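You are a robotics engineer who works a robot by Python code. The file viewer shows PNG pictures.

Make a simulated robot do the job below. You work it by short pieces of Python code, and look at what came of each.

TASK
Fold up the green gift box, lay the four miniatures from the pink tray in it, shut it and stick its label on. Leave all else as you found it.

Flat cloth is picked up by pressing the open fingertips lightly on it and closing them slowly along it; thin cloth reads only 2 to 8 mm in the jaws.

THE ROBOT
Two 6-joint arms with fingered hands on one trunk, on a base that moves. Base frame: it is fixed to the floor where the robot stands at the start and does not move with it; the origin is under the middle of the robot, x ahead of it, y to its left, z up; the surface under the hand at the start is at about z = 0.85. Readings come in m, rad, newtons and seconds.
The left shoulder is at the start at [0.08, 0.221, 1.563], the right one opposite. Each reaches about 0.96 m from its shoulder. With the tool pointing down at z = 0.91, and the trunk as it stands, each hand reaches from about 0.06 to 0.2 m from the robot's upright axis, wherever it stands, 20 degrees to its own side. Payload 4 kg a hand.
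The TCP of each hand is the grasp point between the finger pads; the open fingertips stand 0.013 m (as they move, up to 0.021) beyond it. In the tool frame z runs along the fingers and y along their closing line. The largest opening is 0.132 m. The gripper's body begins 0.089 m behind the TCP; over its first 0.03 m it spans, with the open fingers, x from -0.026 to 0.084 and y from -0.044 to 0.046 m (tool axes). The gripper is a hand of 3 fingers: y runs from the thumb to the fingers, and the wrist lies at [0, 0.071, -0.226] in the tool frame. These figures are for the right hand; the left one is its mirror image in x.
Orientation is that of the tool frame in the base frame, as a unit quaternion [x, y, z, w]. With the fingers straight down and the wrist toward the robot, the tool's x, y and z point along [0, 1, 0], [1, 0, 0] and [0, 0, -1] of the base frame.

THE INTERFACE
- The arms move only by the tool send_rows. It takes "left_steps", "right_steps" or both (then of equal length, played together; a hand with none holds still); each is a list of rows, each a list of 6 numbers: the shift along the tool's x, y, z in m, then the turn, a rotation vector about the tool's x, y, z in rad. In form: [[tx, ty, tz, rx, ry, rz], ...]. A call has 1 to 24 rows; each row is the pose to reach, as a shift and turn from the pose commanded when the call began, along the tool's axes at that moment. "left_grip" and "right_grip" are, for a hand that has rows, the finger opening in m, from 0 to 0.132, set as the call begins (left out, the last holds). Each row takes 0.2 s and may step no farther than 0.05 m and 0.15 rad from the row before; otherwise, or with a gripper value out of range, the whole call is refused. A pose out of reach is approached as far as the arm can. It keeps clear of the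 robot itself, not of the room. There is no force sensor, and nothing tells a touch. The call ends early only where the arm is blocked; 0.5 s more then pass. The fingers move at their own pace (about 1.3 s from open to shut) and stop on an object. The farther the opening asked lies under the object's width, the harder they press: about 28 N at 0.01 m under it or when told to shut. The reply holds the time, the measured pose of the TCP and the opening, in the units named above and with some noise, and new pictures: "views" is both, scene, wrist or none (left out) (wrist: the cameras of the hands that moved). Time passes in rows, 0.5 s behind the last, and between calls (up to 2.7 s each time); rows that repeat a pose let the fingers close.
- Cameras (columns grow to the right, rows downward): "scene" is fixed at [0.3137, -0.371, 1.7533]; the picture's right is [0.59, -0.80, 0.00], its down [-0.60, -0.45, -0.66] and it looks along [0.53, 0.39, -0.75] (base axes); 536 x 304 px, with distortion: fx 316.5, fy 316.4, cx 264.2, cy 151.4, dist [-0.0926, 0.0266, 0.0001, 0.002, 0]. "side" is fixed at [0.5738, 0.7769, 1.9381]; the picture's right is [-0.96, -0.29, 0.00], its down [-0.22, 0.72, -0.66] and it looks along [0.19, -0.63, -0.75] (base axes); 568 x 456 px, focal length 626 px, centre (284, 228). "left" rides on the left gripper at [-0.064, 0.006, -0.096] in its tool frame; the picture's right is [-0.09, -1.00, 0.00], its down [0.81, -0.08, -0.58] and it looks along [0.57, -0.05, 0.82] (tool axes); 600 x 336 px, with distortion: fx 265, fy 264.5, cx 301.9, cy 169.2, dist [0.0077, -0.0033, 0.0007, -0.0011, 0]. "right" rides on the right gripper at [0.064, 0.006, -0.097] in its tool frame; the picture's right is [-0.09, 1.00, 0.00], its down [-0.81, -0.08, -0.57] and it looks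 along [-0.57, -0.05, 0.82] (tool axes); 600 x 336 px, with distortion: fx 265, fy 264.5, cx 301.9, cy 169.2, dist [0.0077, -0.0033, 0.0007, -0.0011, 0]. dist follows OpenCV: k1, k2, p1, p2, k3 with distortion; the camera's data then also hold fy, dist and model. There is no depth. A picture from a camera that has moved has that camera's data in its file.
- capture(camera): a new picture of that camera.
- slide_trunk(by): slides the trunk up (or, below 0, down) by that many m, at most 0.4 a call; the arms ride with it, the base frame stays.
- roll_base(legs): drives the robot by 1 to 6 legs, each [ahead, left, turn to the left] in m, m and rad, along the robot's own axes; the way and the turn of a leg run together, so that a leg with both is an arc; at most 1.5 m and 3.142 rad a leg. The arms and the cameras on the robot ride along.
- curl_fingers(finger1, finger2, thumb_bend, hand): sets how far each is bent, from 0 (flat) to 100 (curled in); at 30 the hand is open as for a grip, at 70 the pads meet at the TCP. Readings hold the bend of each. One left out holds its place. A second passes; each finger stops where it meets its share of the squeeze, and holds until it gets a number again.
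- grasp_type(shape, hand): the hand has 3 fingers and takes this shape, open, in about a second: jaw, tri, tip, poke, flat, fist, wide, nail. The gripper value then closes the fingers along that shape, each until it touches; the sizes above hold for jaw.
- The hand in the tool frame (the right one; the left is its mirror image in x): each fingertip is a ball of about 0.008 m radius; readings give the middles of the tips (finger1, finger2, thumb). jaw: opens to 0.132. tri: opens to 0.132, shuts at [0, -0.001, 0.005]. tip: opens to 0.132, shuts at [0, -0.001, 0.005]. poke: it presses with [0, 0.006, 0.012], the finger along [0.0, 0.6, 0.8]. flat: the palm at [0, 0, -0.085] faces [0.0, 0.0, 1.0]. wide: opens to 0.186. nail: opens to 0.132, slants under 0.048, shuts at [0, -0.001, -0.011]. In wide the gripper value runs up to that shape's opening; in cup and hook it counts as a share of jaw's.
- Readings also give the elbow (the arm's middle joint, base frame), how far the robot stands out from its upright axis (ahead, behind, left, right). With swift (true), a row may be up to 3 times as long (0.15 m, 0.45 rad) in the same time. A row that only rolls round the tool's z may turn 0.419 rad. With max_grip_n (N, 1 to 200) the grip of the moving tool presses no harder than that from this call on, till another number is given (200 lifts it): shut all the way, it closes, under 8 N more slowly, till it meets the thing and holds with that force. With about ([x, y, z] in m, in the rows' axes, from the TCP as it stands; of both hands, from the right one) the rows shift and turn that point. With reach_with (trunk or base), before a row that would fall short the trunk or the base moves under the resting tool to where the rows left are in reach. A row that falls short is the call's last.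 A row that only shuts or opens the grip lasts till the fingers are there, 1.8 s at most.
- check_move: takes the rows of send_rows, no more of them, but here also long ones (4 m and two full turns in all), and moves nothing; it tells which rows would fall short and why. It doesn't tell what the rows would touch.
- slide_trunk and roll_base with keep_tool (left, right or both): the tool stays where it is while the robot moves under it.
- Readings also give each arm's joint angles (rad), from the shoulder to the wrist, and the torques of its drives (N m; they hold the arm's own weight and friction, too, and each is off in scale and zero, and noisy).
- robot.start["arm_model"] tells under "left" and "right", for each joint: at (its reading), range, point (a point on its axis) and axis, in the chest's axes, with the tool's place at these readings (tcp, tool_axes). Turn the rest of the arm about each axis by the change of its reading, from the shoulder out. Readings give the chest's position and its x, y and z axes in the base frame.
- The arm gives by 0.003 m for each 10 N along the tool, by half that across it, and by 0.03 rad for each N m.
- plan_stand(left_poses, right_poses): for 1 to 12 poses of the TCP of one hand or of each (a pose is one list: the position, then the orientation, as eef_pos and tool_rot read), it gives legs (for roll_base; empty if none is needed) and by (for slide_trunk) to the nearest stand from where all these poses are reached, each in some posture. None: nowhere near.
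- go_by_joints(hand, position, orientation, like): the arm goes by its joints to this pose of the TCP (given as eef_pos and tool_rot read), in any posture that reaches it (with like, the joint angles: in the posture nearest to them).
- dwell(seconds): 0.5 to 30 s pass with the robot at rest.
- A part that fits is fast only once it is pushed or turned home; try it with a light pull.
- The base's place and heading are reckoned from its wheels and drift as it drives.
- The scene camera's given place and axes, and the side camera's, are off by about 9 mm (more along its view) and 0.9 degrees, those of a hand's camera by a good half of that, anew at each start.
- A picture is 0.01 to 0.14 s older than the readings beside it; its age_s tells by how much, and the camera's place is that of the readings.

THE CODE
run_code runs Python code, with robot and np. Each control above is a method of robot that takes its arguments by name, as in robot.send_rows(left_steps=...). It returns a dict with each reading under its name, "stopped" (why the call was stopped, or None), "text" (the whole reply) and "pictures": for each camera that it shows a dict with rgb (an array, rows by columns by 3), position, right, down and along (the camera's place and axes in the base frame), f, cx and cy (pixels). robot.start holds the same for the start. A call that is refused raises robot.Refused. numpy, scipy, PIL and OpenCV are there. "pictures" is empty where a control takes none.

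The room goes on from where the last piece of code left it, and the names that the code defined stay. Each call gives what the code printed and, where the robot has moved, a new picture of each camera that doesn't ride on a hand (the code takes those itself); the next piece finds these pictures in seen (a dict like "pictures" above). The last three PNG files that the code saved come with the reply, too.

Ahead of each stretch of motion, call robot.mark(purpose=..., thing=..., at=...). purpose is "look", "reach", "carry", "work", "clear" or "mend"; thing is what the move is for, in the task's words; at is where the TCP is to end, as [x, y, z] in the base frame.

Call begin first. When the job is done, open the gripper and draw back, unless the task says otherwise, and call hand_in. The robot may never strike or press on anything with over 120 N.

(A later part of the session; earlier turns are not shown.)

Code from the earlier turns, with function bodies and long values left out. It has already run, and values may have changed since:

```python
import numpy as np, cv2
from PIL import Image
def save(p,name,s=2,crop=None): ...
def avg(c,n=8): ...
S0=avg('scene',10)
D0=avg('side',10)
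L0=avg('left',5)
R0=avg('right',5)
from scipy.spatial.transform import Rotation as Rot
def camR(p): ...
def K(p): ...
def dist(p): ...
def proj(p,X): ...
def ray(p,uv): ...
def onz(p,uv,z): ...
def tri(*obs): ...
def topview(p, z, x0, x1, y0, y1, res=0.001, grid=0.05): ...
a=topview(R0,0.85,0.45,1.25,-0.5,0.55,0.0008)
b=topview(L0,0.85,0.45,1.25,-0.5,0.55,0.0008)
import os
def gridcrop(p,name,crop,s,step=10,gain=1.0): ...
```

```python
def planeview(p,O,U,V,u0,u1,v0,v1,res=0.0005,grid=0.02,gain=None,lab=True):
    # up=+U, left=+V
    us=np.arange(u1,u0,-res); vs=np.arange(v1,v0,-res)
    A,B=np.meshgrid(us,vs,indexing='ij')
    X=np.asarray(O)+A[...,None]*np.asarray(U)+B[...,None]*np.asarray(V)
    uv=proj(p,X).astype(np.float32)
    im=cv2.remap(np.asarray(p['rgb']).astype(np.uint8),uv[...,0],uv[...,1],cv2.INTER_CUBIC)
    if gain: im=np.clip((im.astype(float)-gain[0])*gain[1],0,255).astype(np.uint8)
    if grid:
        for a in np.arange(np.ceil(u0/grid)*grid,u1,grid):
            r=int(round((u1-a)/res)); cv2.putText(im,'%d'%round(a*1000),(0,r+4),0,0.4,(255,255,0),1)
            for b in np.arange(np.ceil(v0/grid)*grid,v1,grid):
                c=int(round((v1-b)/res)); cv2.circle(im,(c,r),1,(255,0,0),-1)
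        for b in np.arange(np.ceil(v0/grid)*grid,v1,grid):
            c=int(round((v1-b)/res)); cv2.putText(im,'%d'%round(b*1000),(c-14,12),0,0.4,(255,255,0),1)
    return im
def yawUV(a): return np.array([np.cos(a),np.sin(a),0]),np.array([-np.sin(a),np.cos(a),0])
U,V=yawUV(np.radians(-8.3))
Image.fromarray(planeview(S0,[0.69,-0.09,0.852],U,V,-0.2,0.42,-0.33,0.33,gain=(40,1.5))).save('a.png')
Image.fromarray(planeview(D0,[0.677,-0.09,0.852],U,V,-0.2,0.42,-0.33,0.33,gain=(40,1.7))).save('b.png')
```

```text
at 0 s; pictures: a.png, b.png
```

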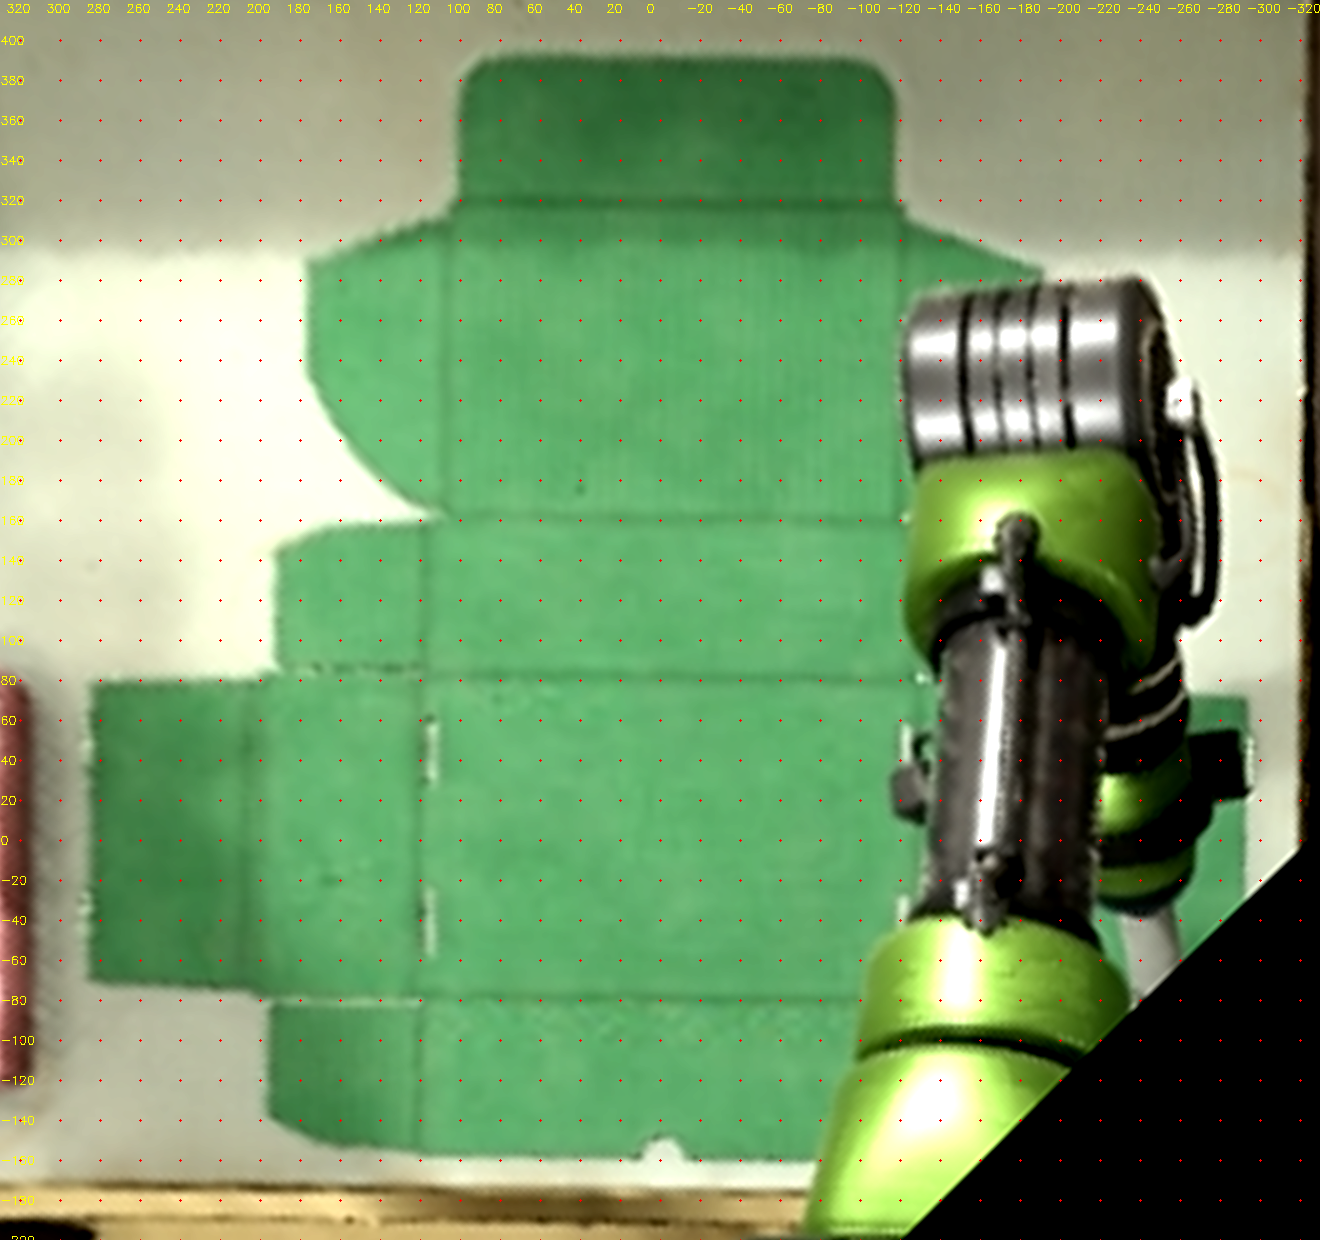

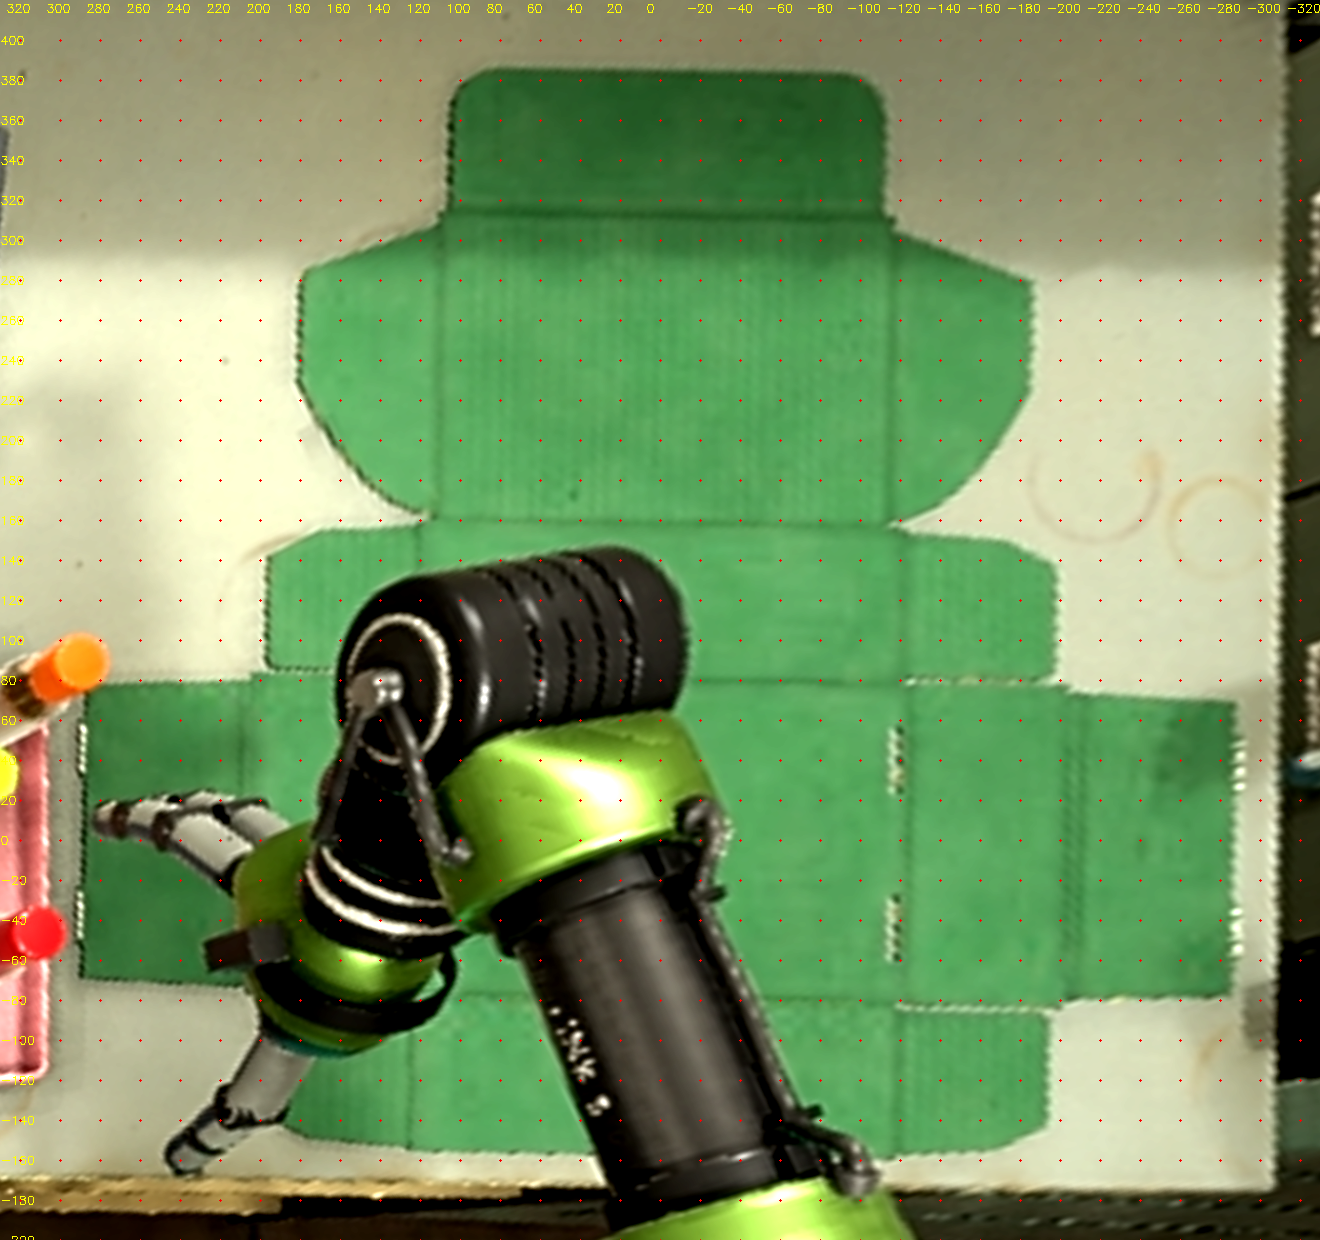

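```python
a=gridcrop(R0,None,(90,130,190,230),6,20,1.6); b=gridcrop(R0,None,(420,85,520,185),6,20,1.6)
c=gridcrop(L0,None,(80,85,180,185),6,20,2); d=gridcrop(L0,None,(430,130,530,230),6,20,2)
Image.fromarray(np.vstack([np.hstack([a,b]),np.hstack([c,d])])).save('a.png')
a=gridcrop(D0,None,(85,305,200,415),7,10); b=gridcrop(S0,None,(205,88,262,143),14,10)
Image.fromarray(np.hstack([a,b[:a.shape[0]]])).save('b.png')
a=gridcrop(D0,None,(215,310,405,456),6,10)
Image.fromarray(a).save('c.png')
```

```text
at 0 s; pictures: a.png, b.png, c.png
```

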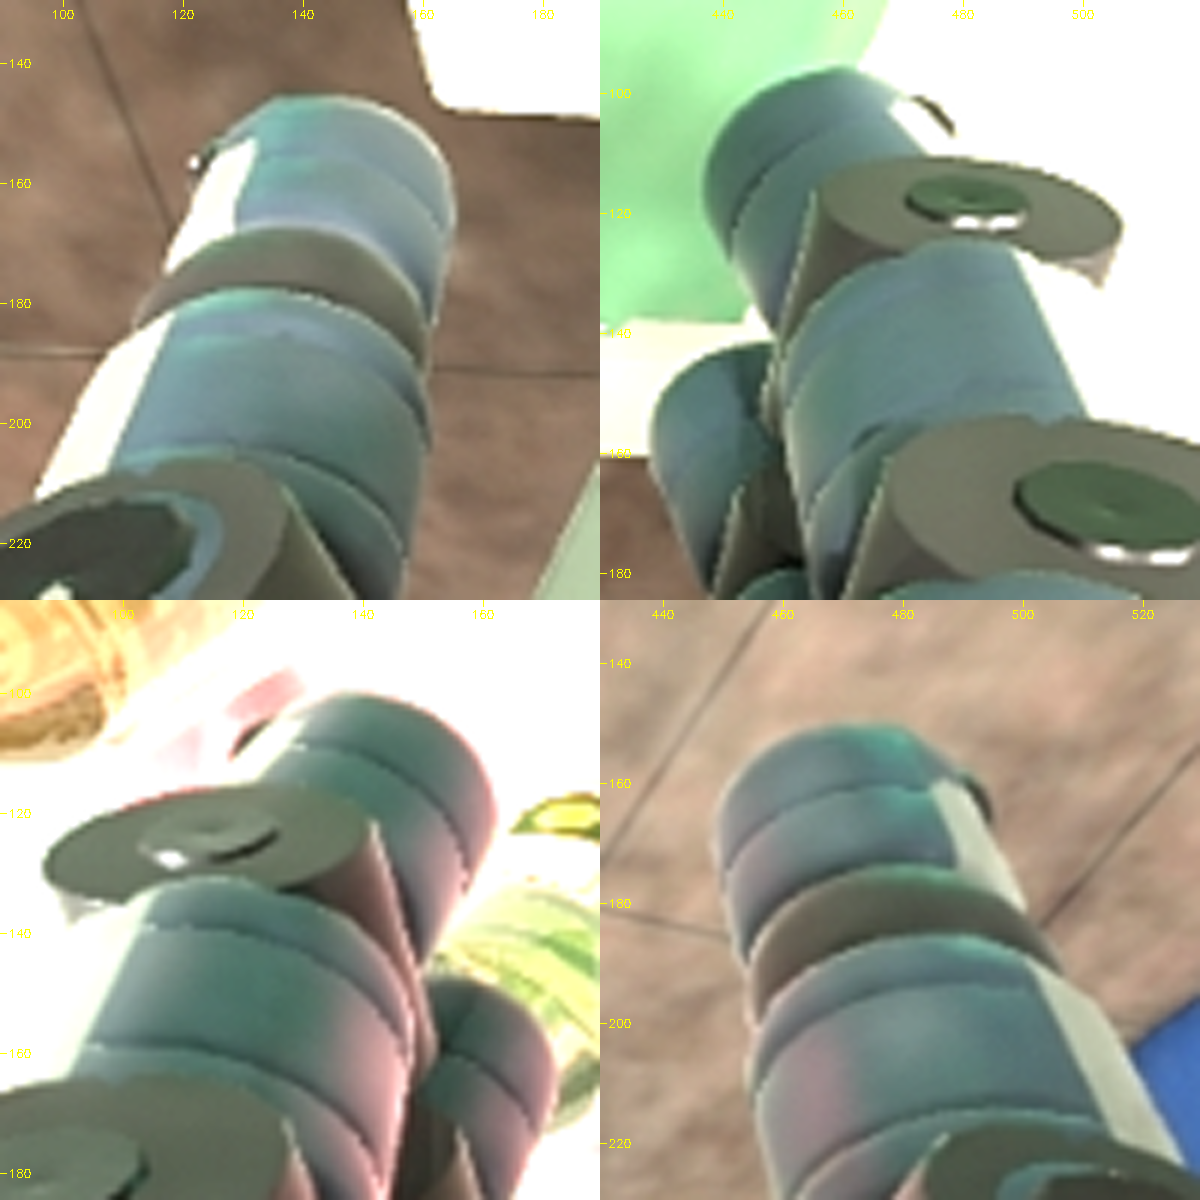

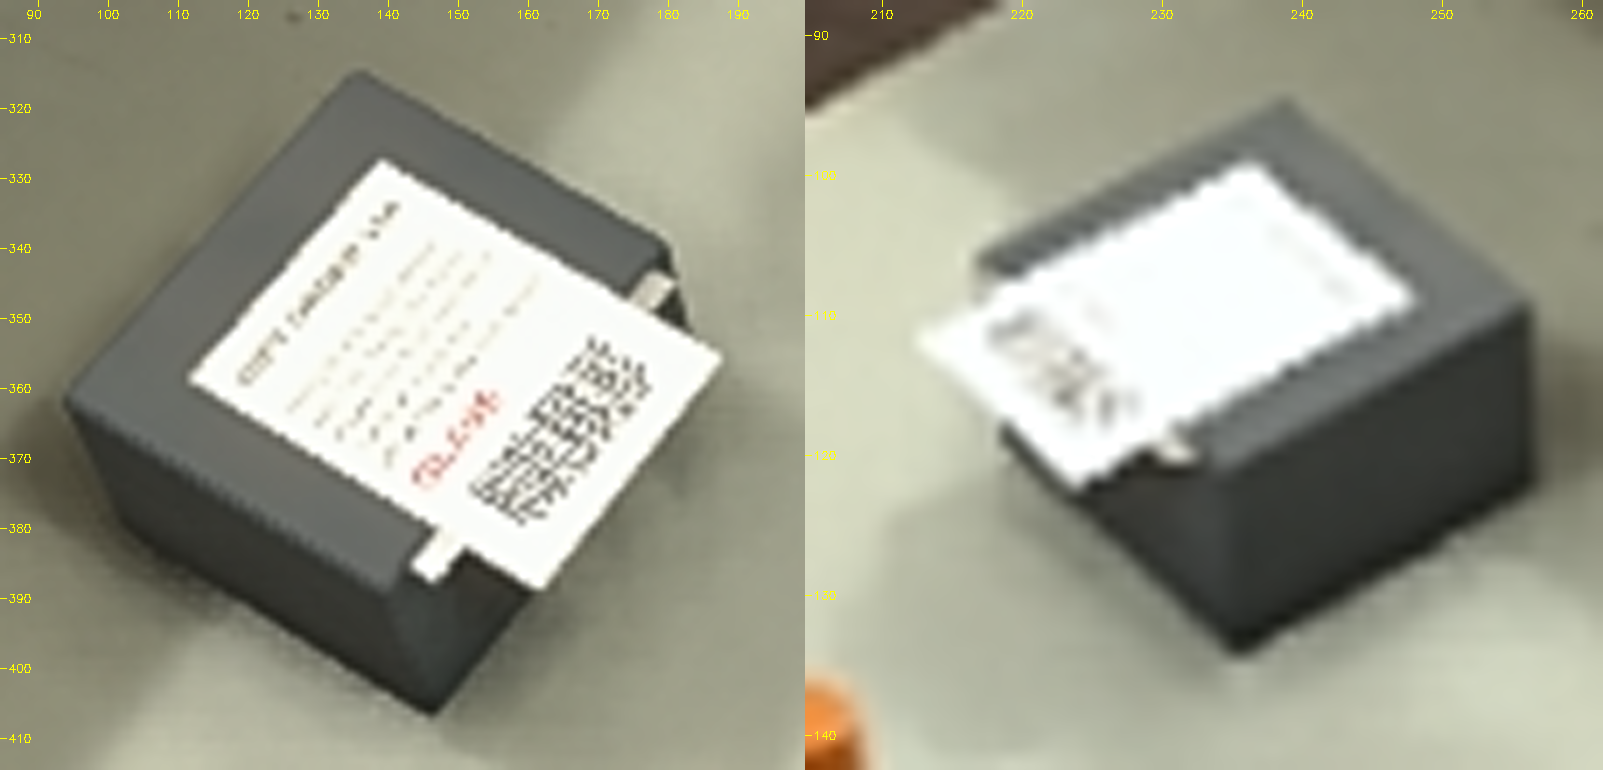

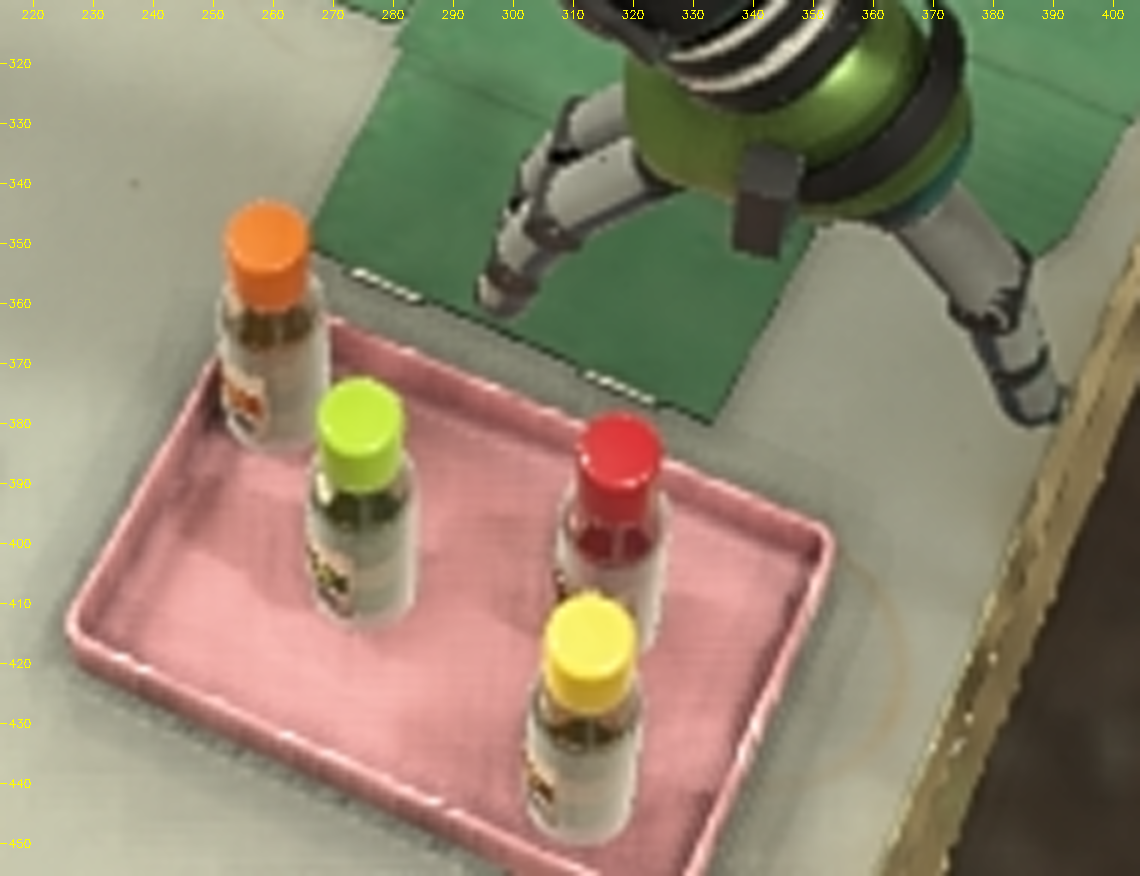

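```python
from scipy.optimize import least_squares
st=robot.start
def Tof(r,h):
    T=np.eye(4);T[:3,:3]=Rot.from_quat(r[h+'_tool_rot']).as_matrix();T[:3,3]=r[h+'_eef_pos'];return T
def tipsW(r,h):
    T=Tof(r,h);return np.array(r[h+'_fingertips'])@T[:3,:3].T+T[:3,3]
def pk(p,O,c,r): return proj(p,np.array(O)+(0.42-r*0.0005)*U+(0.33-c*0.0005)*V)
s_=lambda c,r:('scene',pk(S0,[0.69,-0.09,0.852],c,r),0.5)
d_=lambda c,r:('side',pk(D0,[0.677,-0.09,0.852],c,r),0.6)
R_=lambda u,v,s=0.8:('right',np.array([u,v]),s); L_=lambda u,v,s=0.8:('left',np.array([u,v]),s)
S_=lambda u,v,s=0.7:('scene',np.array([u,v]),s); D_=lambda u,v,s=0.7:('side',np.array([u,v]),s)
F={
'LIf':[s_(89,982),d_(81,977),L_(291,32)],
'LIb':[s_(92,683),D_(267,351.3)],
'Ltab':[D_(317.7,374.3),L_(250.3,23.8)],
'lidL':[s_(309,262),d_(303,272)],
'notch':[s_(447,515),d_(436,518)],
'lidR':[s_(906,207),d_(894,217)],
'RIb':[s_(1247,698),d_(1237,702)],
'RIf':[d_(1233,996),R_(271.5,128.5)],
'earLB':[s_(276,550),d_(268,558)],
'speck':[s_(581,488),d_(574,495)],
'tcR':[d_(1276,1189),R_(163,148)],
'ROf':[d_(1062,1007),R_(260,15)],
'ROb':[d_(1068,686),R_(497.5,32.5)],
'earRB':[d_(1058,565),R_(587.5,27)],
'Rtabf':[D_(414,183.2),R_(309,132.5)],
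'Rtabb':[D_(382.3,172.6),R_(406,138)],
'tcL':[S_(115.8,147),L_(301,294)],
'capO':[D_(259,349.3),S_(205,139),L_(16,111,3)],
'capR':[D_(317.7,384.7),S_(172.5,155.5),L_(251.5,187,1.5)],
'capY':[D_(312.8,414.8),L_(263.5,248,1.5)],
'lab1':[D_(139,327.2),S_(248.2,108.9)],
'lab2':[D_(111.5,358.8),S_(236.4,99)],
'lab3':[D_(162,389),S_(212.2,111.8)],
'lab4':[D_(187.8,355.7),S_(224,122.6)],
'dis1':[D_(135.7,314.3),S_(256.5,108.9)],
'dis2':[D_(93.3,361.5),S_(238.8,94.5)],
'dis3':[D_(146.5,406.8),S_(218.3,118.3,2)],
'card':[D_(128.5,20.5),S_(411.8,48.5)],
}
tl=tipsW(st,'left');tr=tipsW(st,'right')
KN=[(tr[0],D_(388,163.5,1)),(tr[2],D_(453,173.5,1)),(tl[1],D_(298.5,358.5,1)),(tl[2],D_(386,376,1)),(tl[2],S_(153.5,178.5,1))]
P0={'scene':S0,'side':D0,'left':L0,'right':R0}
def adj(p,x):
    q=dict(p);R=camR(p);Rn=Rot.from_rotvec(x[3:]).as_matrix()@R
    q['right'],q['down'],q['along']=Rn;q['position']=np.asarray(p['position'])+x[:3]@R;return q
names=list(F);cn=list(P0)
X0=np.array([tri(*[(P0[c],uv) for c,uv,s in F[n]])[0] for n in names])
flat=['notch','speck','tcR','tcL','dis3']; off={'notch':0.002,'speck':0.002}
def res(x):
    P={c:adj(P0[c],x[6*i:6*i+6]) for i,c in enumerate(cn)};X=x[25:].reshape(-1,3);o=[]
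    for n,Xi in zip(names,X):
        for c,uv,s in F[n]: o+=list((proj(P[c],Xi)-uv)/s)
        if n in flat: o.append((Xi[2]-x[24]-off.get(n,0))/0.001)
    for Xi,(c,uv,s) in KN: o+=list((proj(P[c],Xi)-uv)/s)
    for i,c in enumerate(cn):
        k=1 if i<2 else 0.55
        o+=list(x[6*i:6*i+3]/(k*np.array([.005,.005,.008])))+list(x[6*i+3:6*i+6]/(k*0.009))
    o.append((x[24]-0.85)/0.005)
    return np.array(o)
sol=least_squares(res,np.r_[np.zeros(24),0.85,X0.ravel()],loss='soft_l1',x_scale=0.01)
print(sol.cost,sol.x[24]);CAL={c:sol.x[6*i:6*i+6] for i,c in enumerate(cn)}
np.set_printoptions(precision=4,suppress=True,linewidth=160)
print(CAL)
PT=dict(zip(names,sol.x[25:].reshape(-1,3)))
for n in names: print(n,PT[n],[np.round(proj(adj(P0[c],CAL[c]),PT[n])-uv,1) for c,uv,s in F[n]])
for Xi,(c,uv,s) in KN: print(c,proj(adj(P0[c],CAL[c]),Xi)-uv)
for h,p in(('left',L0),('right',R0)): print(h,proj(adj(p,CAL[h]),tipsW(st,h)),proj(p,tipsW(st,h)))
```

```text
11.220986729398172 0.8486672491664087
{'scene': array([-0.0011,  0.0009,  0.0189,  0.0055,  0.0104, -0.0037]), 'side': array([ 0.0012, -0.0031,  0.0094,  0.0047,  0.0039,  0.003 ]), 'left': array([-0.0035, -0.    , -0.0003, -0.0015,  0.0022, -0.0004]), 'right': array([ 0.0041,  0.0023, -0.0037,  0.0012, -0.0012, -0.0014])}
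LIf [0.6537 0.2076 0.8516] [array([ 0.1, -0.4]), array([0.2, 0.2]), array([ 0. , -0.1])]
LIb [0.7941 0.1848 0.8507] [array([-0.7,  0.5]), array([-0.6, -0.4])]
Ltab [0.6849 0.2047 0.8527] [array([-0.1, -0. ]), array([0., 0.])]
lidL [0.9856 0.0488 0.8501] [array([ 0., -0.]), array([0., 0.])]
notch [0.8549 0.0004 0.8504] [array([-0. , -0.3]), array([ 0.2, -0.1])]
lidR [ 0.9711 -0.2448  0.8495] [array([ 0.1, -0.1]), array([0.1, 0.1])]
RIb [ 0.7087 -0.3763  0.8525] [array([ 0., -0.]), array([0., 0.])]
RIf [ 0.5653 -0.3545  0.8521] [array([-0.1,  0. ]), array([-0.1,  0. ])]
earLB [0.8478 0.0855 0.8501] [array([-0.2,  0.2]), array([-0.2, -0.1])]
speck [ 0.8569 -0.0679  0.8508] [array([0. , 0.1]), array([-0.1,  0.1])]
tcR [ 0.4673 -0.3659  0.8486] [array([-0.1,  0. ]), array([-0.1,  0.1])]
ROf [ 0.5706 -0.2739  0.8487] [array([0.4, 0. ]), array([ 0.2, -0. ])]
ROb [ 0.7292 -0.2992  0.8486] [array([-0.1, -0.1]), array([-0.1, -0.1])]
earRB [ 0.7887 -0.3015  0.8487] [array([0.1, 0.2]), array([0.1, 0.1])]
Rtabf [ 0.5958 -0.3615  0.8511] [array([0.1, 0. ]), array([ 0.1, -0. ])]
Rtabb [ 0.6769 -0.3743  0.8514] [array([0.1, 0.2]), array([0.1, 0.1])]
tcL [0.6128 0.5834 0.8488] [array([-0.3,  0.2]), array([-0.2, -0.1])]
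capO [0.7864 0.2424 0.9563] [array([-0. , -0.1]), array([0.3, 0.4]), array([0.1, 1.7])]
capR [0.6691 0.2786 0.9584] [array([-0.1, -0. ]), array([ 0., -0.]), array([0.2, 0. ])]
capY [0.6619 0.3333 0.9595] [array([0.3, 0.1]), array([-0.6, -0. ])]
lab1 [1.0241 0.2466 0.9221] [array([0.1, 0.1]), array([ 0.1, -0.1])]
lab2 [1.0422 0.3221 0.9224] [array([0., 0.]), array([ 0., -0.])]
lab3 [0.93   0.3492 0.9222] [array([0.1, 0.1]), array([ 0.2, -0.2])]
lab4 [0.9135 0.274  0.9196] [array([0.1, 0.1]), array([ 0.2, -0.2])]
dis1 [1.0437 0.2215 0.9206] [array([0., 0.]), array([ 0., -0.])]
dis2 [1.0727 0.3353 0.9191] [array([0., 0.]), array([ 0., -0.])]
dis3 [0.9683 0.3597 0.8487] [array([-0. ,  0.1]), array([0.9, 0.6])]
card [ 1.2088 -0.2201  1.2622] [array([-0.1, -0.2]), array([-0.2,  0.3])]
side [-1.0181  0.6371]
side [-0.0209  0.0244]
side [-0.0335 -0.2095]
side [-0.1426 -1.105 ]
scene [ 0.0256 -0.3102]
left [[138.0106 116.945 ]
 [152.5555 165.6268]
 [472.6407 169.4964]] [[128.1008 116.2053]
 [143.7948 165.1239]
 [464.599  169.1372]]
right [[462.5276 109.7535]
 [448.4219 156.0919]
 [141.1863 162.5643]] [[478.3248 113.6973]
 [462.0338 161.0374]
 [145.7068 167.2475]]
at 0 s; pictures: none, as the robot has not moved
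```

```python
ZT=0.8487
def C(p,c): return adj(p,CAL[c])
S0c,D0c,L0c,R0c=C(S0,'scene'),C(D0,'side'),C(L0,'left'),C(R0,'right')
AM=st['arm_model']
IDX=[0,1,3,4,5,6]
def chestT(r):
    T=np.eye(4);T[:3,:3]=np.array(r['chest axes']).T;T[:3,3]=r['chest position'];return T
def rv(a,t):
    a=np.asarray(a,float);a=a/np.linalg.norm(a);Kx=np.array([[0,-a[2],a[1]],[a[2],0,-a[0]],[-a[1],a[0],0]])
    return np.eye(3)+np.sin(t)*Kx+(1-np.cos(t))*Kx@Kx
ARM={}
for h in('left','right'):
    m=AM[h];T=np.eye(4);T[:3,:3]=np.array(m['tool_axes']).T;T[:3,3]=m['tcp']
    u_,_,v_=np.linalg.svd(T[:3,:3]);T[:3,:3]=u_@v_
    ARM[h]=dict(at=np.array(m['at'])[IDX],rng=np.array(m['range'])[IDX],pt=np.array(m['point'])[IDX],ax=np.array([np.array(m['axis'][i])/np.linalg.norm(m['axis'][i]) for i in IDX]),T=T)
def fk(h,q,Tc):
    a=ARM[h];T=Tc.copy();pts=[];axs=[]
    for i in range(6):
        pts.append(T[:3,:3]@a['pt'][i]+T[:3,3]);axs.append(T[:3,:3]@a['ax'][i])
        R=rv(a['ax'][i],q[i]-a['at'][i]);E=np.eye(4);E[:3,:3]=R;E[:3,3]=a['pt'][i]-R@a['pt'][i];T=T@E
    return T@a['T'],np.array(pts),np.array(axs)
def jac(T,pts,axs): return np.vstack([np.cross(axs,T[:3,3]-pts).T,axs.T])
def ik(h,Tg,q0,Tc,clip=False):
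    q=np.array(q0,float)
    for it in range(60):
        T,pts,axs=fk(h,q,Tc)
        e=np.r_[Tg[:3,3]-T[:3,3],Rot.from_matrix(Tg[:3,:3]@T[:3,:3].T).as_rotvec()]
        if np.abs(e).max()<1e-4: break
        J=jac(T,pts,axs);dq=np.linalg.solve(J.T@J+1e-4*np.eye(6),J.T@e)
        q+=dq*min(1,0.3/np.abs(dq).max())
        q[2]=max(q[2],0.0)
    mar=np.minimum(q-ARM[h]['rng'][:,0],ARM[h]['rng'][:,1]-q)
    return q,np.abs(e).max(),mar
def qof(r,h): return np.array(r[h+'_joint angles'])[IDX]
for h in ARM: print(fk(h,qof(st,h),chestT(st))[0][:3,3],st[h+'_eef_pos'])
# base front and cabinet
for z in (0.2,0.3,0.4): print(z,onz(D0c,[[487,425],[500,402],[525,394]],z),onz(L0c,[[455,12],[470,30],[580,40]],z))
print('handle',tri((D0c,[463,45]),(R0c,[285,300])),tri((D0c,[503,52]),(R0c,[222,301])))
Image.fromarray(np.hstack([gridcrop(D0,None,(400,0,568,230),4,20,1.5),gridcrop(D0,None,(400,226,568,456),4,20,1.5)])).save('a.png')
```

```text
[0.6343 0.2404 0.9882] [0.6376, 0.2398, 0.9855]
[ 0.5875 -0.323   0.9505] [0.5898, -0.323, 0.9466]
0.2 [[ 0.2435 -0.1253  0.2   ]
 [ 0.2135 -0.2086  0.2   ]
 [ 0.1445 -0.2567  0.2   ]] [[ 0.2039  0.2029  0.2   ]
 [ 0.1402  0.2435  0.2   ]
 [-0.2042  0.239   0.2   ]]
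0.3 [[ 0.2626 -0.0738  0.3   ]
 [ 0.2344 -0.1522  0.3   ]
 [ 0.1694 -0.1975  0.3   ]] [[ 0.2543  0.1999  0.3   ]
 [ 0.1977  0.2358  0.3   ]
 [-0.1076  0.2319  0.3   ]]
0.4 [[ 0.2818 -0.0222  0.4   ]
 [ 0.2553 -0.0959  0.4   ]
 [ 0.1942 -0.1384  0.4   ]] [[ 0.3046  0.1968  0.4   ]
 [ 0.2553  0.2282  0.4   ]
 [-0.0111  0.2248  0.4   ]]
handle (array([ 0.5213, -0.9905,  0.7502]), [0.0969, 0.0969]) (array([ 0.4372, -0.7363,  0.8953]), [0.1003, 0.1003])
at 0 s; pictures: a.png
```

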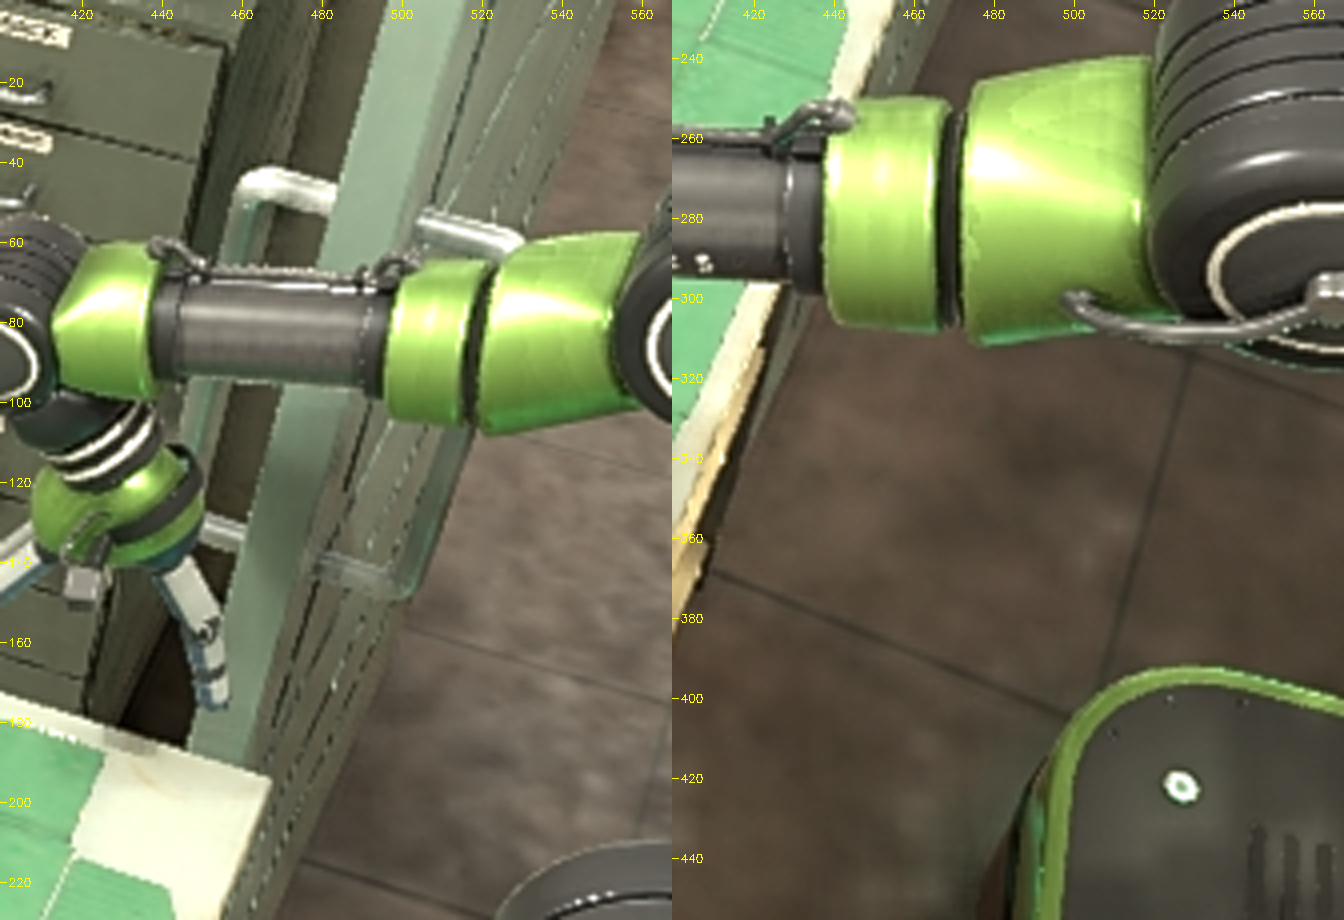

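```python
print(tri((D0c,[461,133]),(R0c,[222,301])))
# door edge lines: intersect planes
def plane(p,a,b):
    n=np.cross(ray(p,a),ray(p,b));n/=np.linalg.norm(n);return n,n@p['position']
def vline(obs,z):
    A=[];b=[]
    for p,a,c in obs:
        n,d=plane(p,a,c);A.append(n[:2]);b.append(d-n[2]*z)
    return np.linalg.lstsq(np.array(A),np.array(b),rcond=None)[0]
for z in (0.8,1.0,1.3): print(z,vline([(D0c,[446,186],[494,10]),(S0c,[378,304],[535,131])],z),vline([(D0c,[446,186],[494,10]),(R0c,[259,155],[203,335])],z))
BY=np.radians(-8.75);BO=np.array([0.6805,-0.0846,ZT])
def BT():
    T=np.eye(4);T[:3,:3]=Rot.from_euler('z',BY).as_matrix();T[:3,3]=BO;return T
def ori(z,y):
    z=np.array(z,float);z/=np.linalg.norm(z);y=np.array(y,float);y-=z*(y@z);y/=np.linalg.norm(y);return np.c_[np.cross(y,z),y,z]
def mk(p,R):
    T=np.eye(4);T[:3,:3]=R;T[:3,3]=p;return T
def RX(a): return Rot.from_euler('x',a,degrees=True).as_matrix()
def RY(a): return Rot.from_euler('y',a,degrees=True).as_matrix()
def RZ(a): return Rot.from_euler('z',a,degrees=True).as_matrix()
DOWN=ori([0,0,-1],[1,0,0])
def allik(h,T,Tc):
    out=[]
    for q4,q5,q6 in [(0,-1.5,0),(1,-1.3,1.5),(-1,-1.3,-1.5),(1,-1.3,-1.5),(-1,-1.3,1.5),(0,1,0),(2,1,0),(-2,1,0)]:
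        q,e,m=ik(h,T,[0,0.5,1.0,q4,q5,q6],Tc)
        if e<1e-3:
            for s in (1,-1):
                qq=q.copy()
                if s<0: qq[3]+=np.pi;qq[4]*=-1;qq[5]+=np.pi
                qq[3:]=(qq[3:]+np.pi)%(2*np.pi)-np.pi
                mar=np.minimum(qq-ARM[h]['rng'][:,0],ARM[h]['rng'][:,1]-qq)
                out.append((qq,mar.min()))
            break
    return out
for dx,dz in ((0,0),(0.12,-0.1),(0.12,-0.2)):
    Tc=chestT(st);Tc[0,3]+=dx;Tc[2,3]+=dz
    print('stand',dx,dz)
    for h in ARM:
        for p in ([0,0,0.013],[0.16,0,0.02],[-0.16,0,0.02]):
            s=''
            for psi in range(-180,180,30):
                o=allik(h,BT()@mk(p,RZ(psi)@DOWN),Tc)
                o=[a for a in o if a[0][4]<0]
                s+=' %5.2f'%o[0][1] if o else '   -- '
            print(h[0],p,s)
```

```text
(array([ 0.5122, -0.4778,  0.9311]), [0.0043, 0.0043])
0.8 [ 0.5181 -0.4188] [ 0.5164 -0.4556]
1.0 [ 0.5184 -0.4181] [ 0.5175 -0.4388]
1.3 [ 0.5189 -0.4171] [ 0.5191 -0.4135]
stand 0 0
l [0, 0, 0.013]    --    --    --    --    --    --    --    --    --    --    --    -- 
l [0.16, 0, 0.02]    --    --    --    --    --    --    --    --    --    --    --    -- 
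l [-0.16, 0, 0.02]   0.58  0.90  0.65   --    --    --    --    --   0.49  0.81  0.87  0.06
r [0, 0, 0.013]    --    --    --    --    --    --    --    --    --    --    --    -- 
r [0.16, 0, 0.02]    --    --    --    --    --    --    --    --    --    --    --    -- 
r [-0.16, 0, 0.02]   0.67 -0.10  0.74  0.83  0.53  0.32  0.22  0.21  0.22  0.33  0.55  0.86
stand 0.12 -0.1
l [0, 0, 0.013]   0.45  0.79  0.52  0.32   --    --    --   0.30  0.42  0.68  0.71  0.02
l [0.16, 0, 0.02]    --    --    --    --    --    --    --    --    --    --    --    -- 
l [-0.16, 0, 0.02]   0.60  0.55  0.23 -0.05 -0.24 -0.30 -0.21 -0.01  0.28  0.60  0.50 -0.08
r [0, 0, 0.013]   0.44 -0.00  0.67  0.59  0.29  0.05 -0.10 -0.13 -0.06  0.13  0.39  0.70
r [0.16, 0, 0.02]   0.38  0.18  0.65   --    --    --    --    --    --    --    --   0.57
r [-0.16, 0, 0.02]   0.66 -0.01  0.46  0.60  0.27 -0.03 -0.26 -0.37 -0.31 -0.12  0.16  0.49
stand 0.12 -0.2
l [0, 0, 0.013]   0.34  0.55  0.28  0.02 -0.16 -0.24 -0.21 -0.07  0.17  0.44  0.57 -0.01
l [0.16, 0, 0.02]   0.34   --    --    --    --    --    --    --    --    --   0.32  0.16
l [-0.16, 0, 0.02]   0.47  0.32  0.01 -0.27 -0.50 -0.58 -0.47 -0.23  0.06  0.37  0.38 -0.09
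r [0, 0, 0.013]   0.34 -0.03  0.53  0.36  0.07 -0.20 -0.39 -0.44 -0.33 -0.11  0.18  0.47
r [0.16, 0, 0.02]   0.26  0.11  0.71  0.54  0.38   --    --    --    --    --   0.49  0.72
r [-0.16, 0, 0.02]   0.41 -0.03  0.35  0.36  0.05 -0.26 -0.51 -0.65 -0.58 -0.35 -0.06  0.26
at 0 s; pictures: none, as the robot has not moved
```

```python
# box model, mm, in flat blank coordinates (u,v)
def mir(P): return [(a,-b) for a,b in P]
Wb,Lb=78.5,122.0
PAN={}
def addp(n,par,poly,pt=None,out=None): PAN[n]=dict(par=par,poly=np.array(poly,float)/1000,pt=None if pt is None else np.array(pt,float)/1000,out=out)
def build():
    PAN.clear()
    addp('base',None,[(-Wb,-Lb),(-Wb,Lb),(Wb,Lb),(Wb,-Lb)])
    addp('F','base',[(-Wb,-119),(-Wb,119),(-155.5,119),(-155.5,10),(-146,0),(-155.5,-10),(-155.5,-119)],(-Wb,0),(-1,0))
    addp('B','base',[(Wb,-119),(Wb,119),(157,119),(157,-119)],(Wb,0),(1,0))
    addp('lid','B',[(157,-111.5),(157,111.5),(309,111.5),(309,-111.5)],(157,0),(1,0))
    addp('tuck','lid',[(309,-107),(309,107),(364,107),(376,102),(381,90),(381,-90),(376,-102),(364,-107)],(309,0),(1,0))
    for s,n in((1,'L'),(-1,'R')):
        m=(lambda P:P) if s>0 else mir
        addp('eF'+n,'F',m([(-81,119),(-83,194),(-137,194),(-150,172),(-154,119)]),(0,119*s),(0,s))
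        addp('eB'+n,'B',m([(81,119),(83,194),(137,194),(150,172),(154,119)]),(0,119*s),(0,s))
        addp('S'+n,'base',m([(-80,Lb),(80,Lb),(80,200),(-80,200)]),(0,Lb*s),(0,s))
        addp('T'+n,'S'+n,m([(-76,200),(76,200),(76,208),(-76,208)]),(0,200*s),(0,s))
        addp('I'+n,'T'+n,m([(-76,208),(76,208),(72,284.5),(57,284.5),(55,287.5),(27,287.5),(25,284.5),(-25,284.5),(-27,287.5),(-55,287.5),(-57,284.5),(-72,284.5)]),(0,208*s),(0,s))
        addp('f'+n,'lid',m([(159,111.5),(170,136),(195,161),(229,180),(281,180),(303,111.5)]),(0,111.5*s),(0,s))
build()
TH=0.002
def boxT(ang,B=None):
    B=BT() if B is None else B
    Ts={}
    for n,p in PAN.items():
        if p['par'] is None: Ts[n]=B@mk([0,0,TH/2],np.eye(3));continue
        o=np.array([*p['out'],0.]);ax=np.cross(o,[0,0,1.]);R=rv(ax,np.radians(ang.get(n,0)));c=np.r_[p['pt'],0]
        Ts[n]=Ts[p['par']]@mk(c-R@c,R)
    return Ts
def ap(T,X): return np.asarray(X,float)@T[:3,:3].T+T[:3,3]
def boxP(ang,B=None):
    Ts=boxT(ang,B);return {n:ap(Ts[n],np.c_[p['poly'],np.zeros(len(p['poly']))]) for n,p in PAN.items()}
def overlay(p,polys,crop,s,gain=1.0,step=20,col=(255,0,255),pts=()):
    im=gridcrop(p,None,crop,s,step,gain)
    for P in polys:
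        Q=np.vstack([np.linspace(P[i],P[(i+1)%len(P)],8) for i in range(len(P))])
        uv=proj(p,Q);ok=(np.abs(uv)<3000).all(1)
        uv=((uv-np.array(crop[:2])+0.5)*s*16).astype(int)
        for i in range(len(uv)-1):
            if ok[i] and ok[i+1]: cv2.line(im,tuple(map(int,uv[i])),tuple(map(int,uv[i+1])),col,1,cv2.LINE_AA,4)
    for X in pts:
        uv=(proj(p,X)-np.array(crop[:2])+0.5)*s
        if abs(uv).max()<5000: cv2.drawMarker(im,tuple(map(int,uv)),(255,255,0),cv2.MARKER_CROSS,8,1)
    return im
def sv(im,n): Image.fromarray(im).save(n)
U,V=yawUV(BY)
for n,p in(('a',S0c),('b',D0c)):
    im=planeview(p,BO+[0,0,0.002],U,V,-0.2,0.42,-0.33,0.33,gain=(40,1.6),grid=0)
    for q in PAN.values():
        P=q['poly'];cr=np.c_[(0.33-P[:,1])/0.0005,(0.42-P[:,0])/0.0005]
        cv2.polylines(im,[cr.round().astype(np.int32)],True,(255,0,255),1)
    sv(im,n+'.png')
# finger joints in tool frame
Ti=np.linalg.inv(Tof(st,'right'))
def ontoolx(p,Ti,uv,x):
    o=ap(Ti,p['position']);d=Ti[:3,:3]@ray(p,uv);return o+d*(x-o[0])/d[0]
print([ontoolx(R0c,Ti,uv,x) for uv,x in (([481,118],0.022),([505,169],0.023),([103,228],0.011))])
```

```text
[array([ 0.022 ,  0.0644, -0.0225]), array([ 0.023 ,  0.0539, -0.0516]), array([ 0.011 , -0.0535, -0.0494])]
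at 0 s; pictures: a.png, b.png
```

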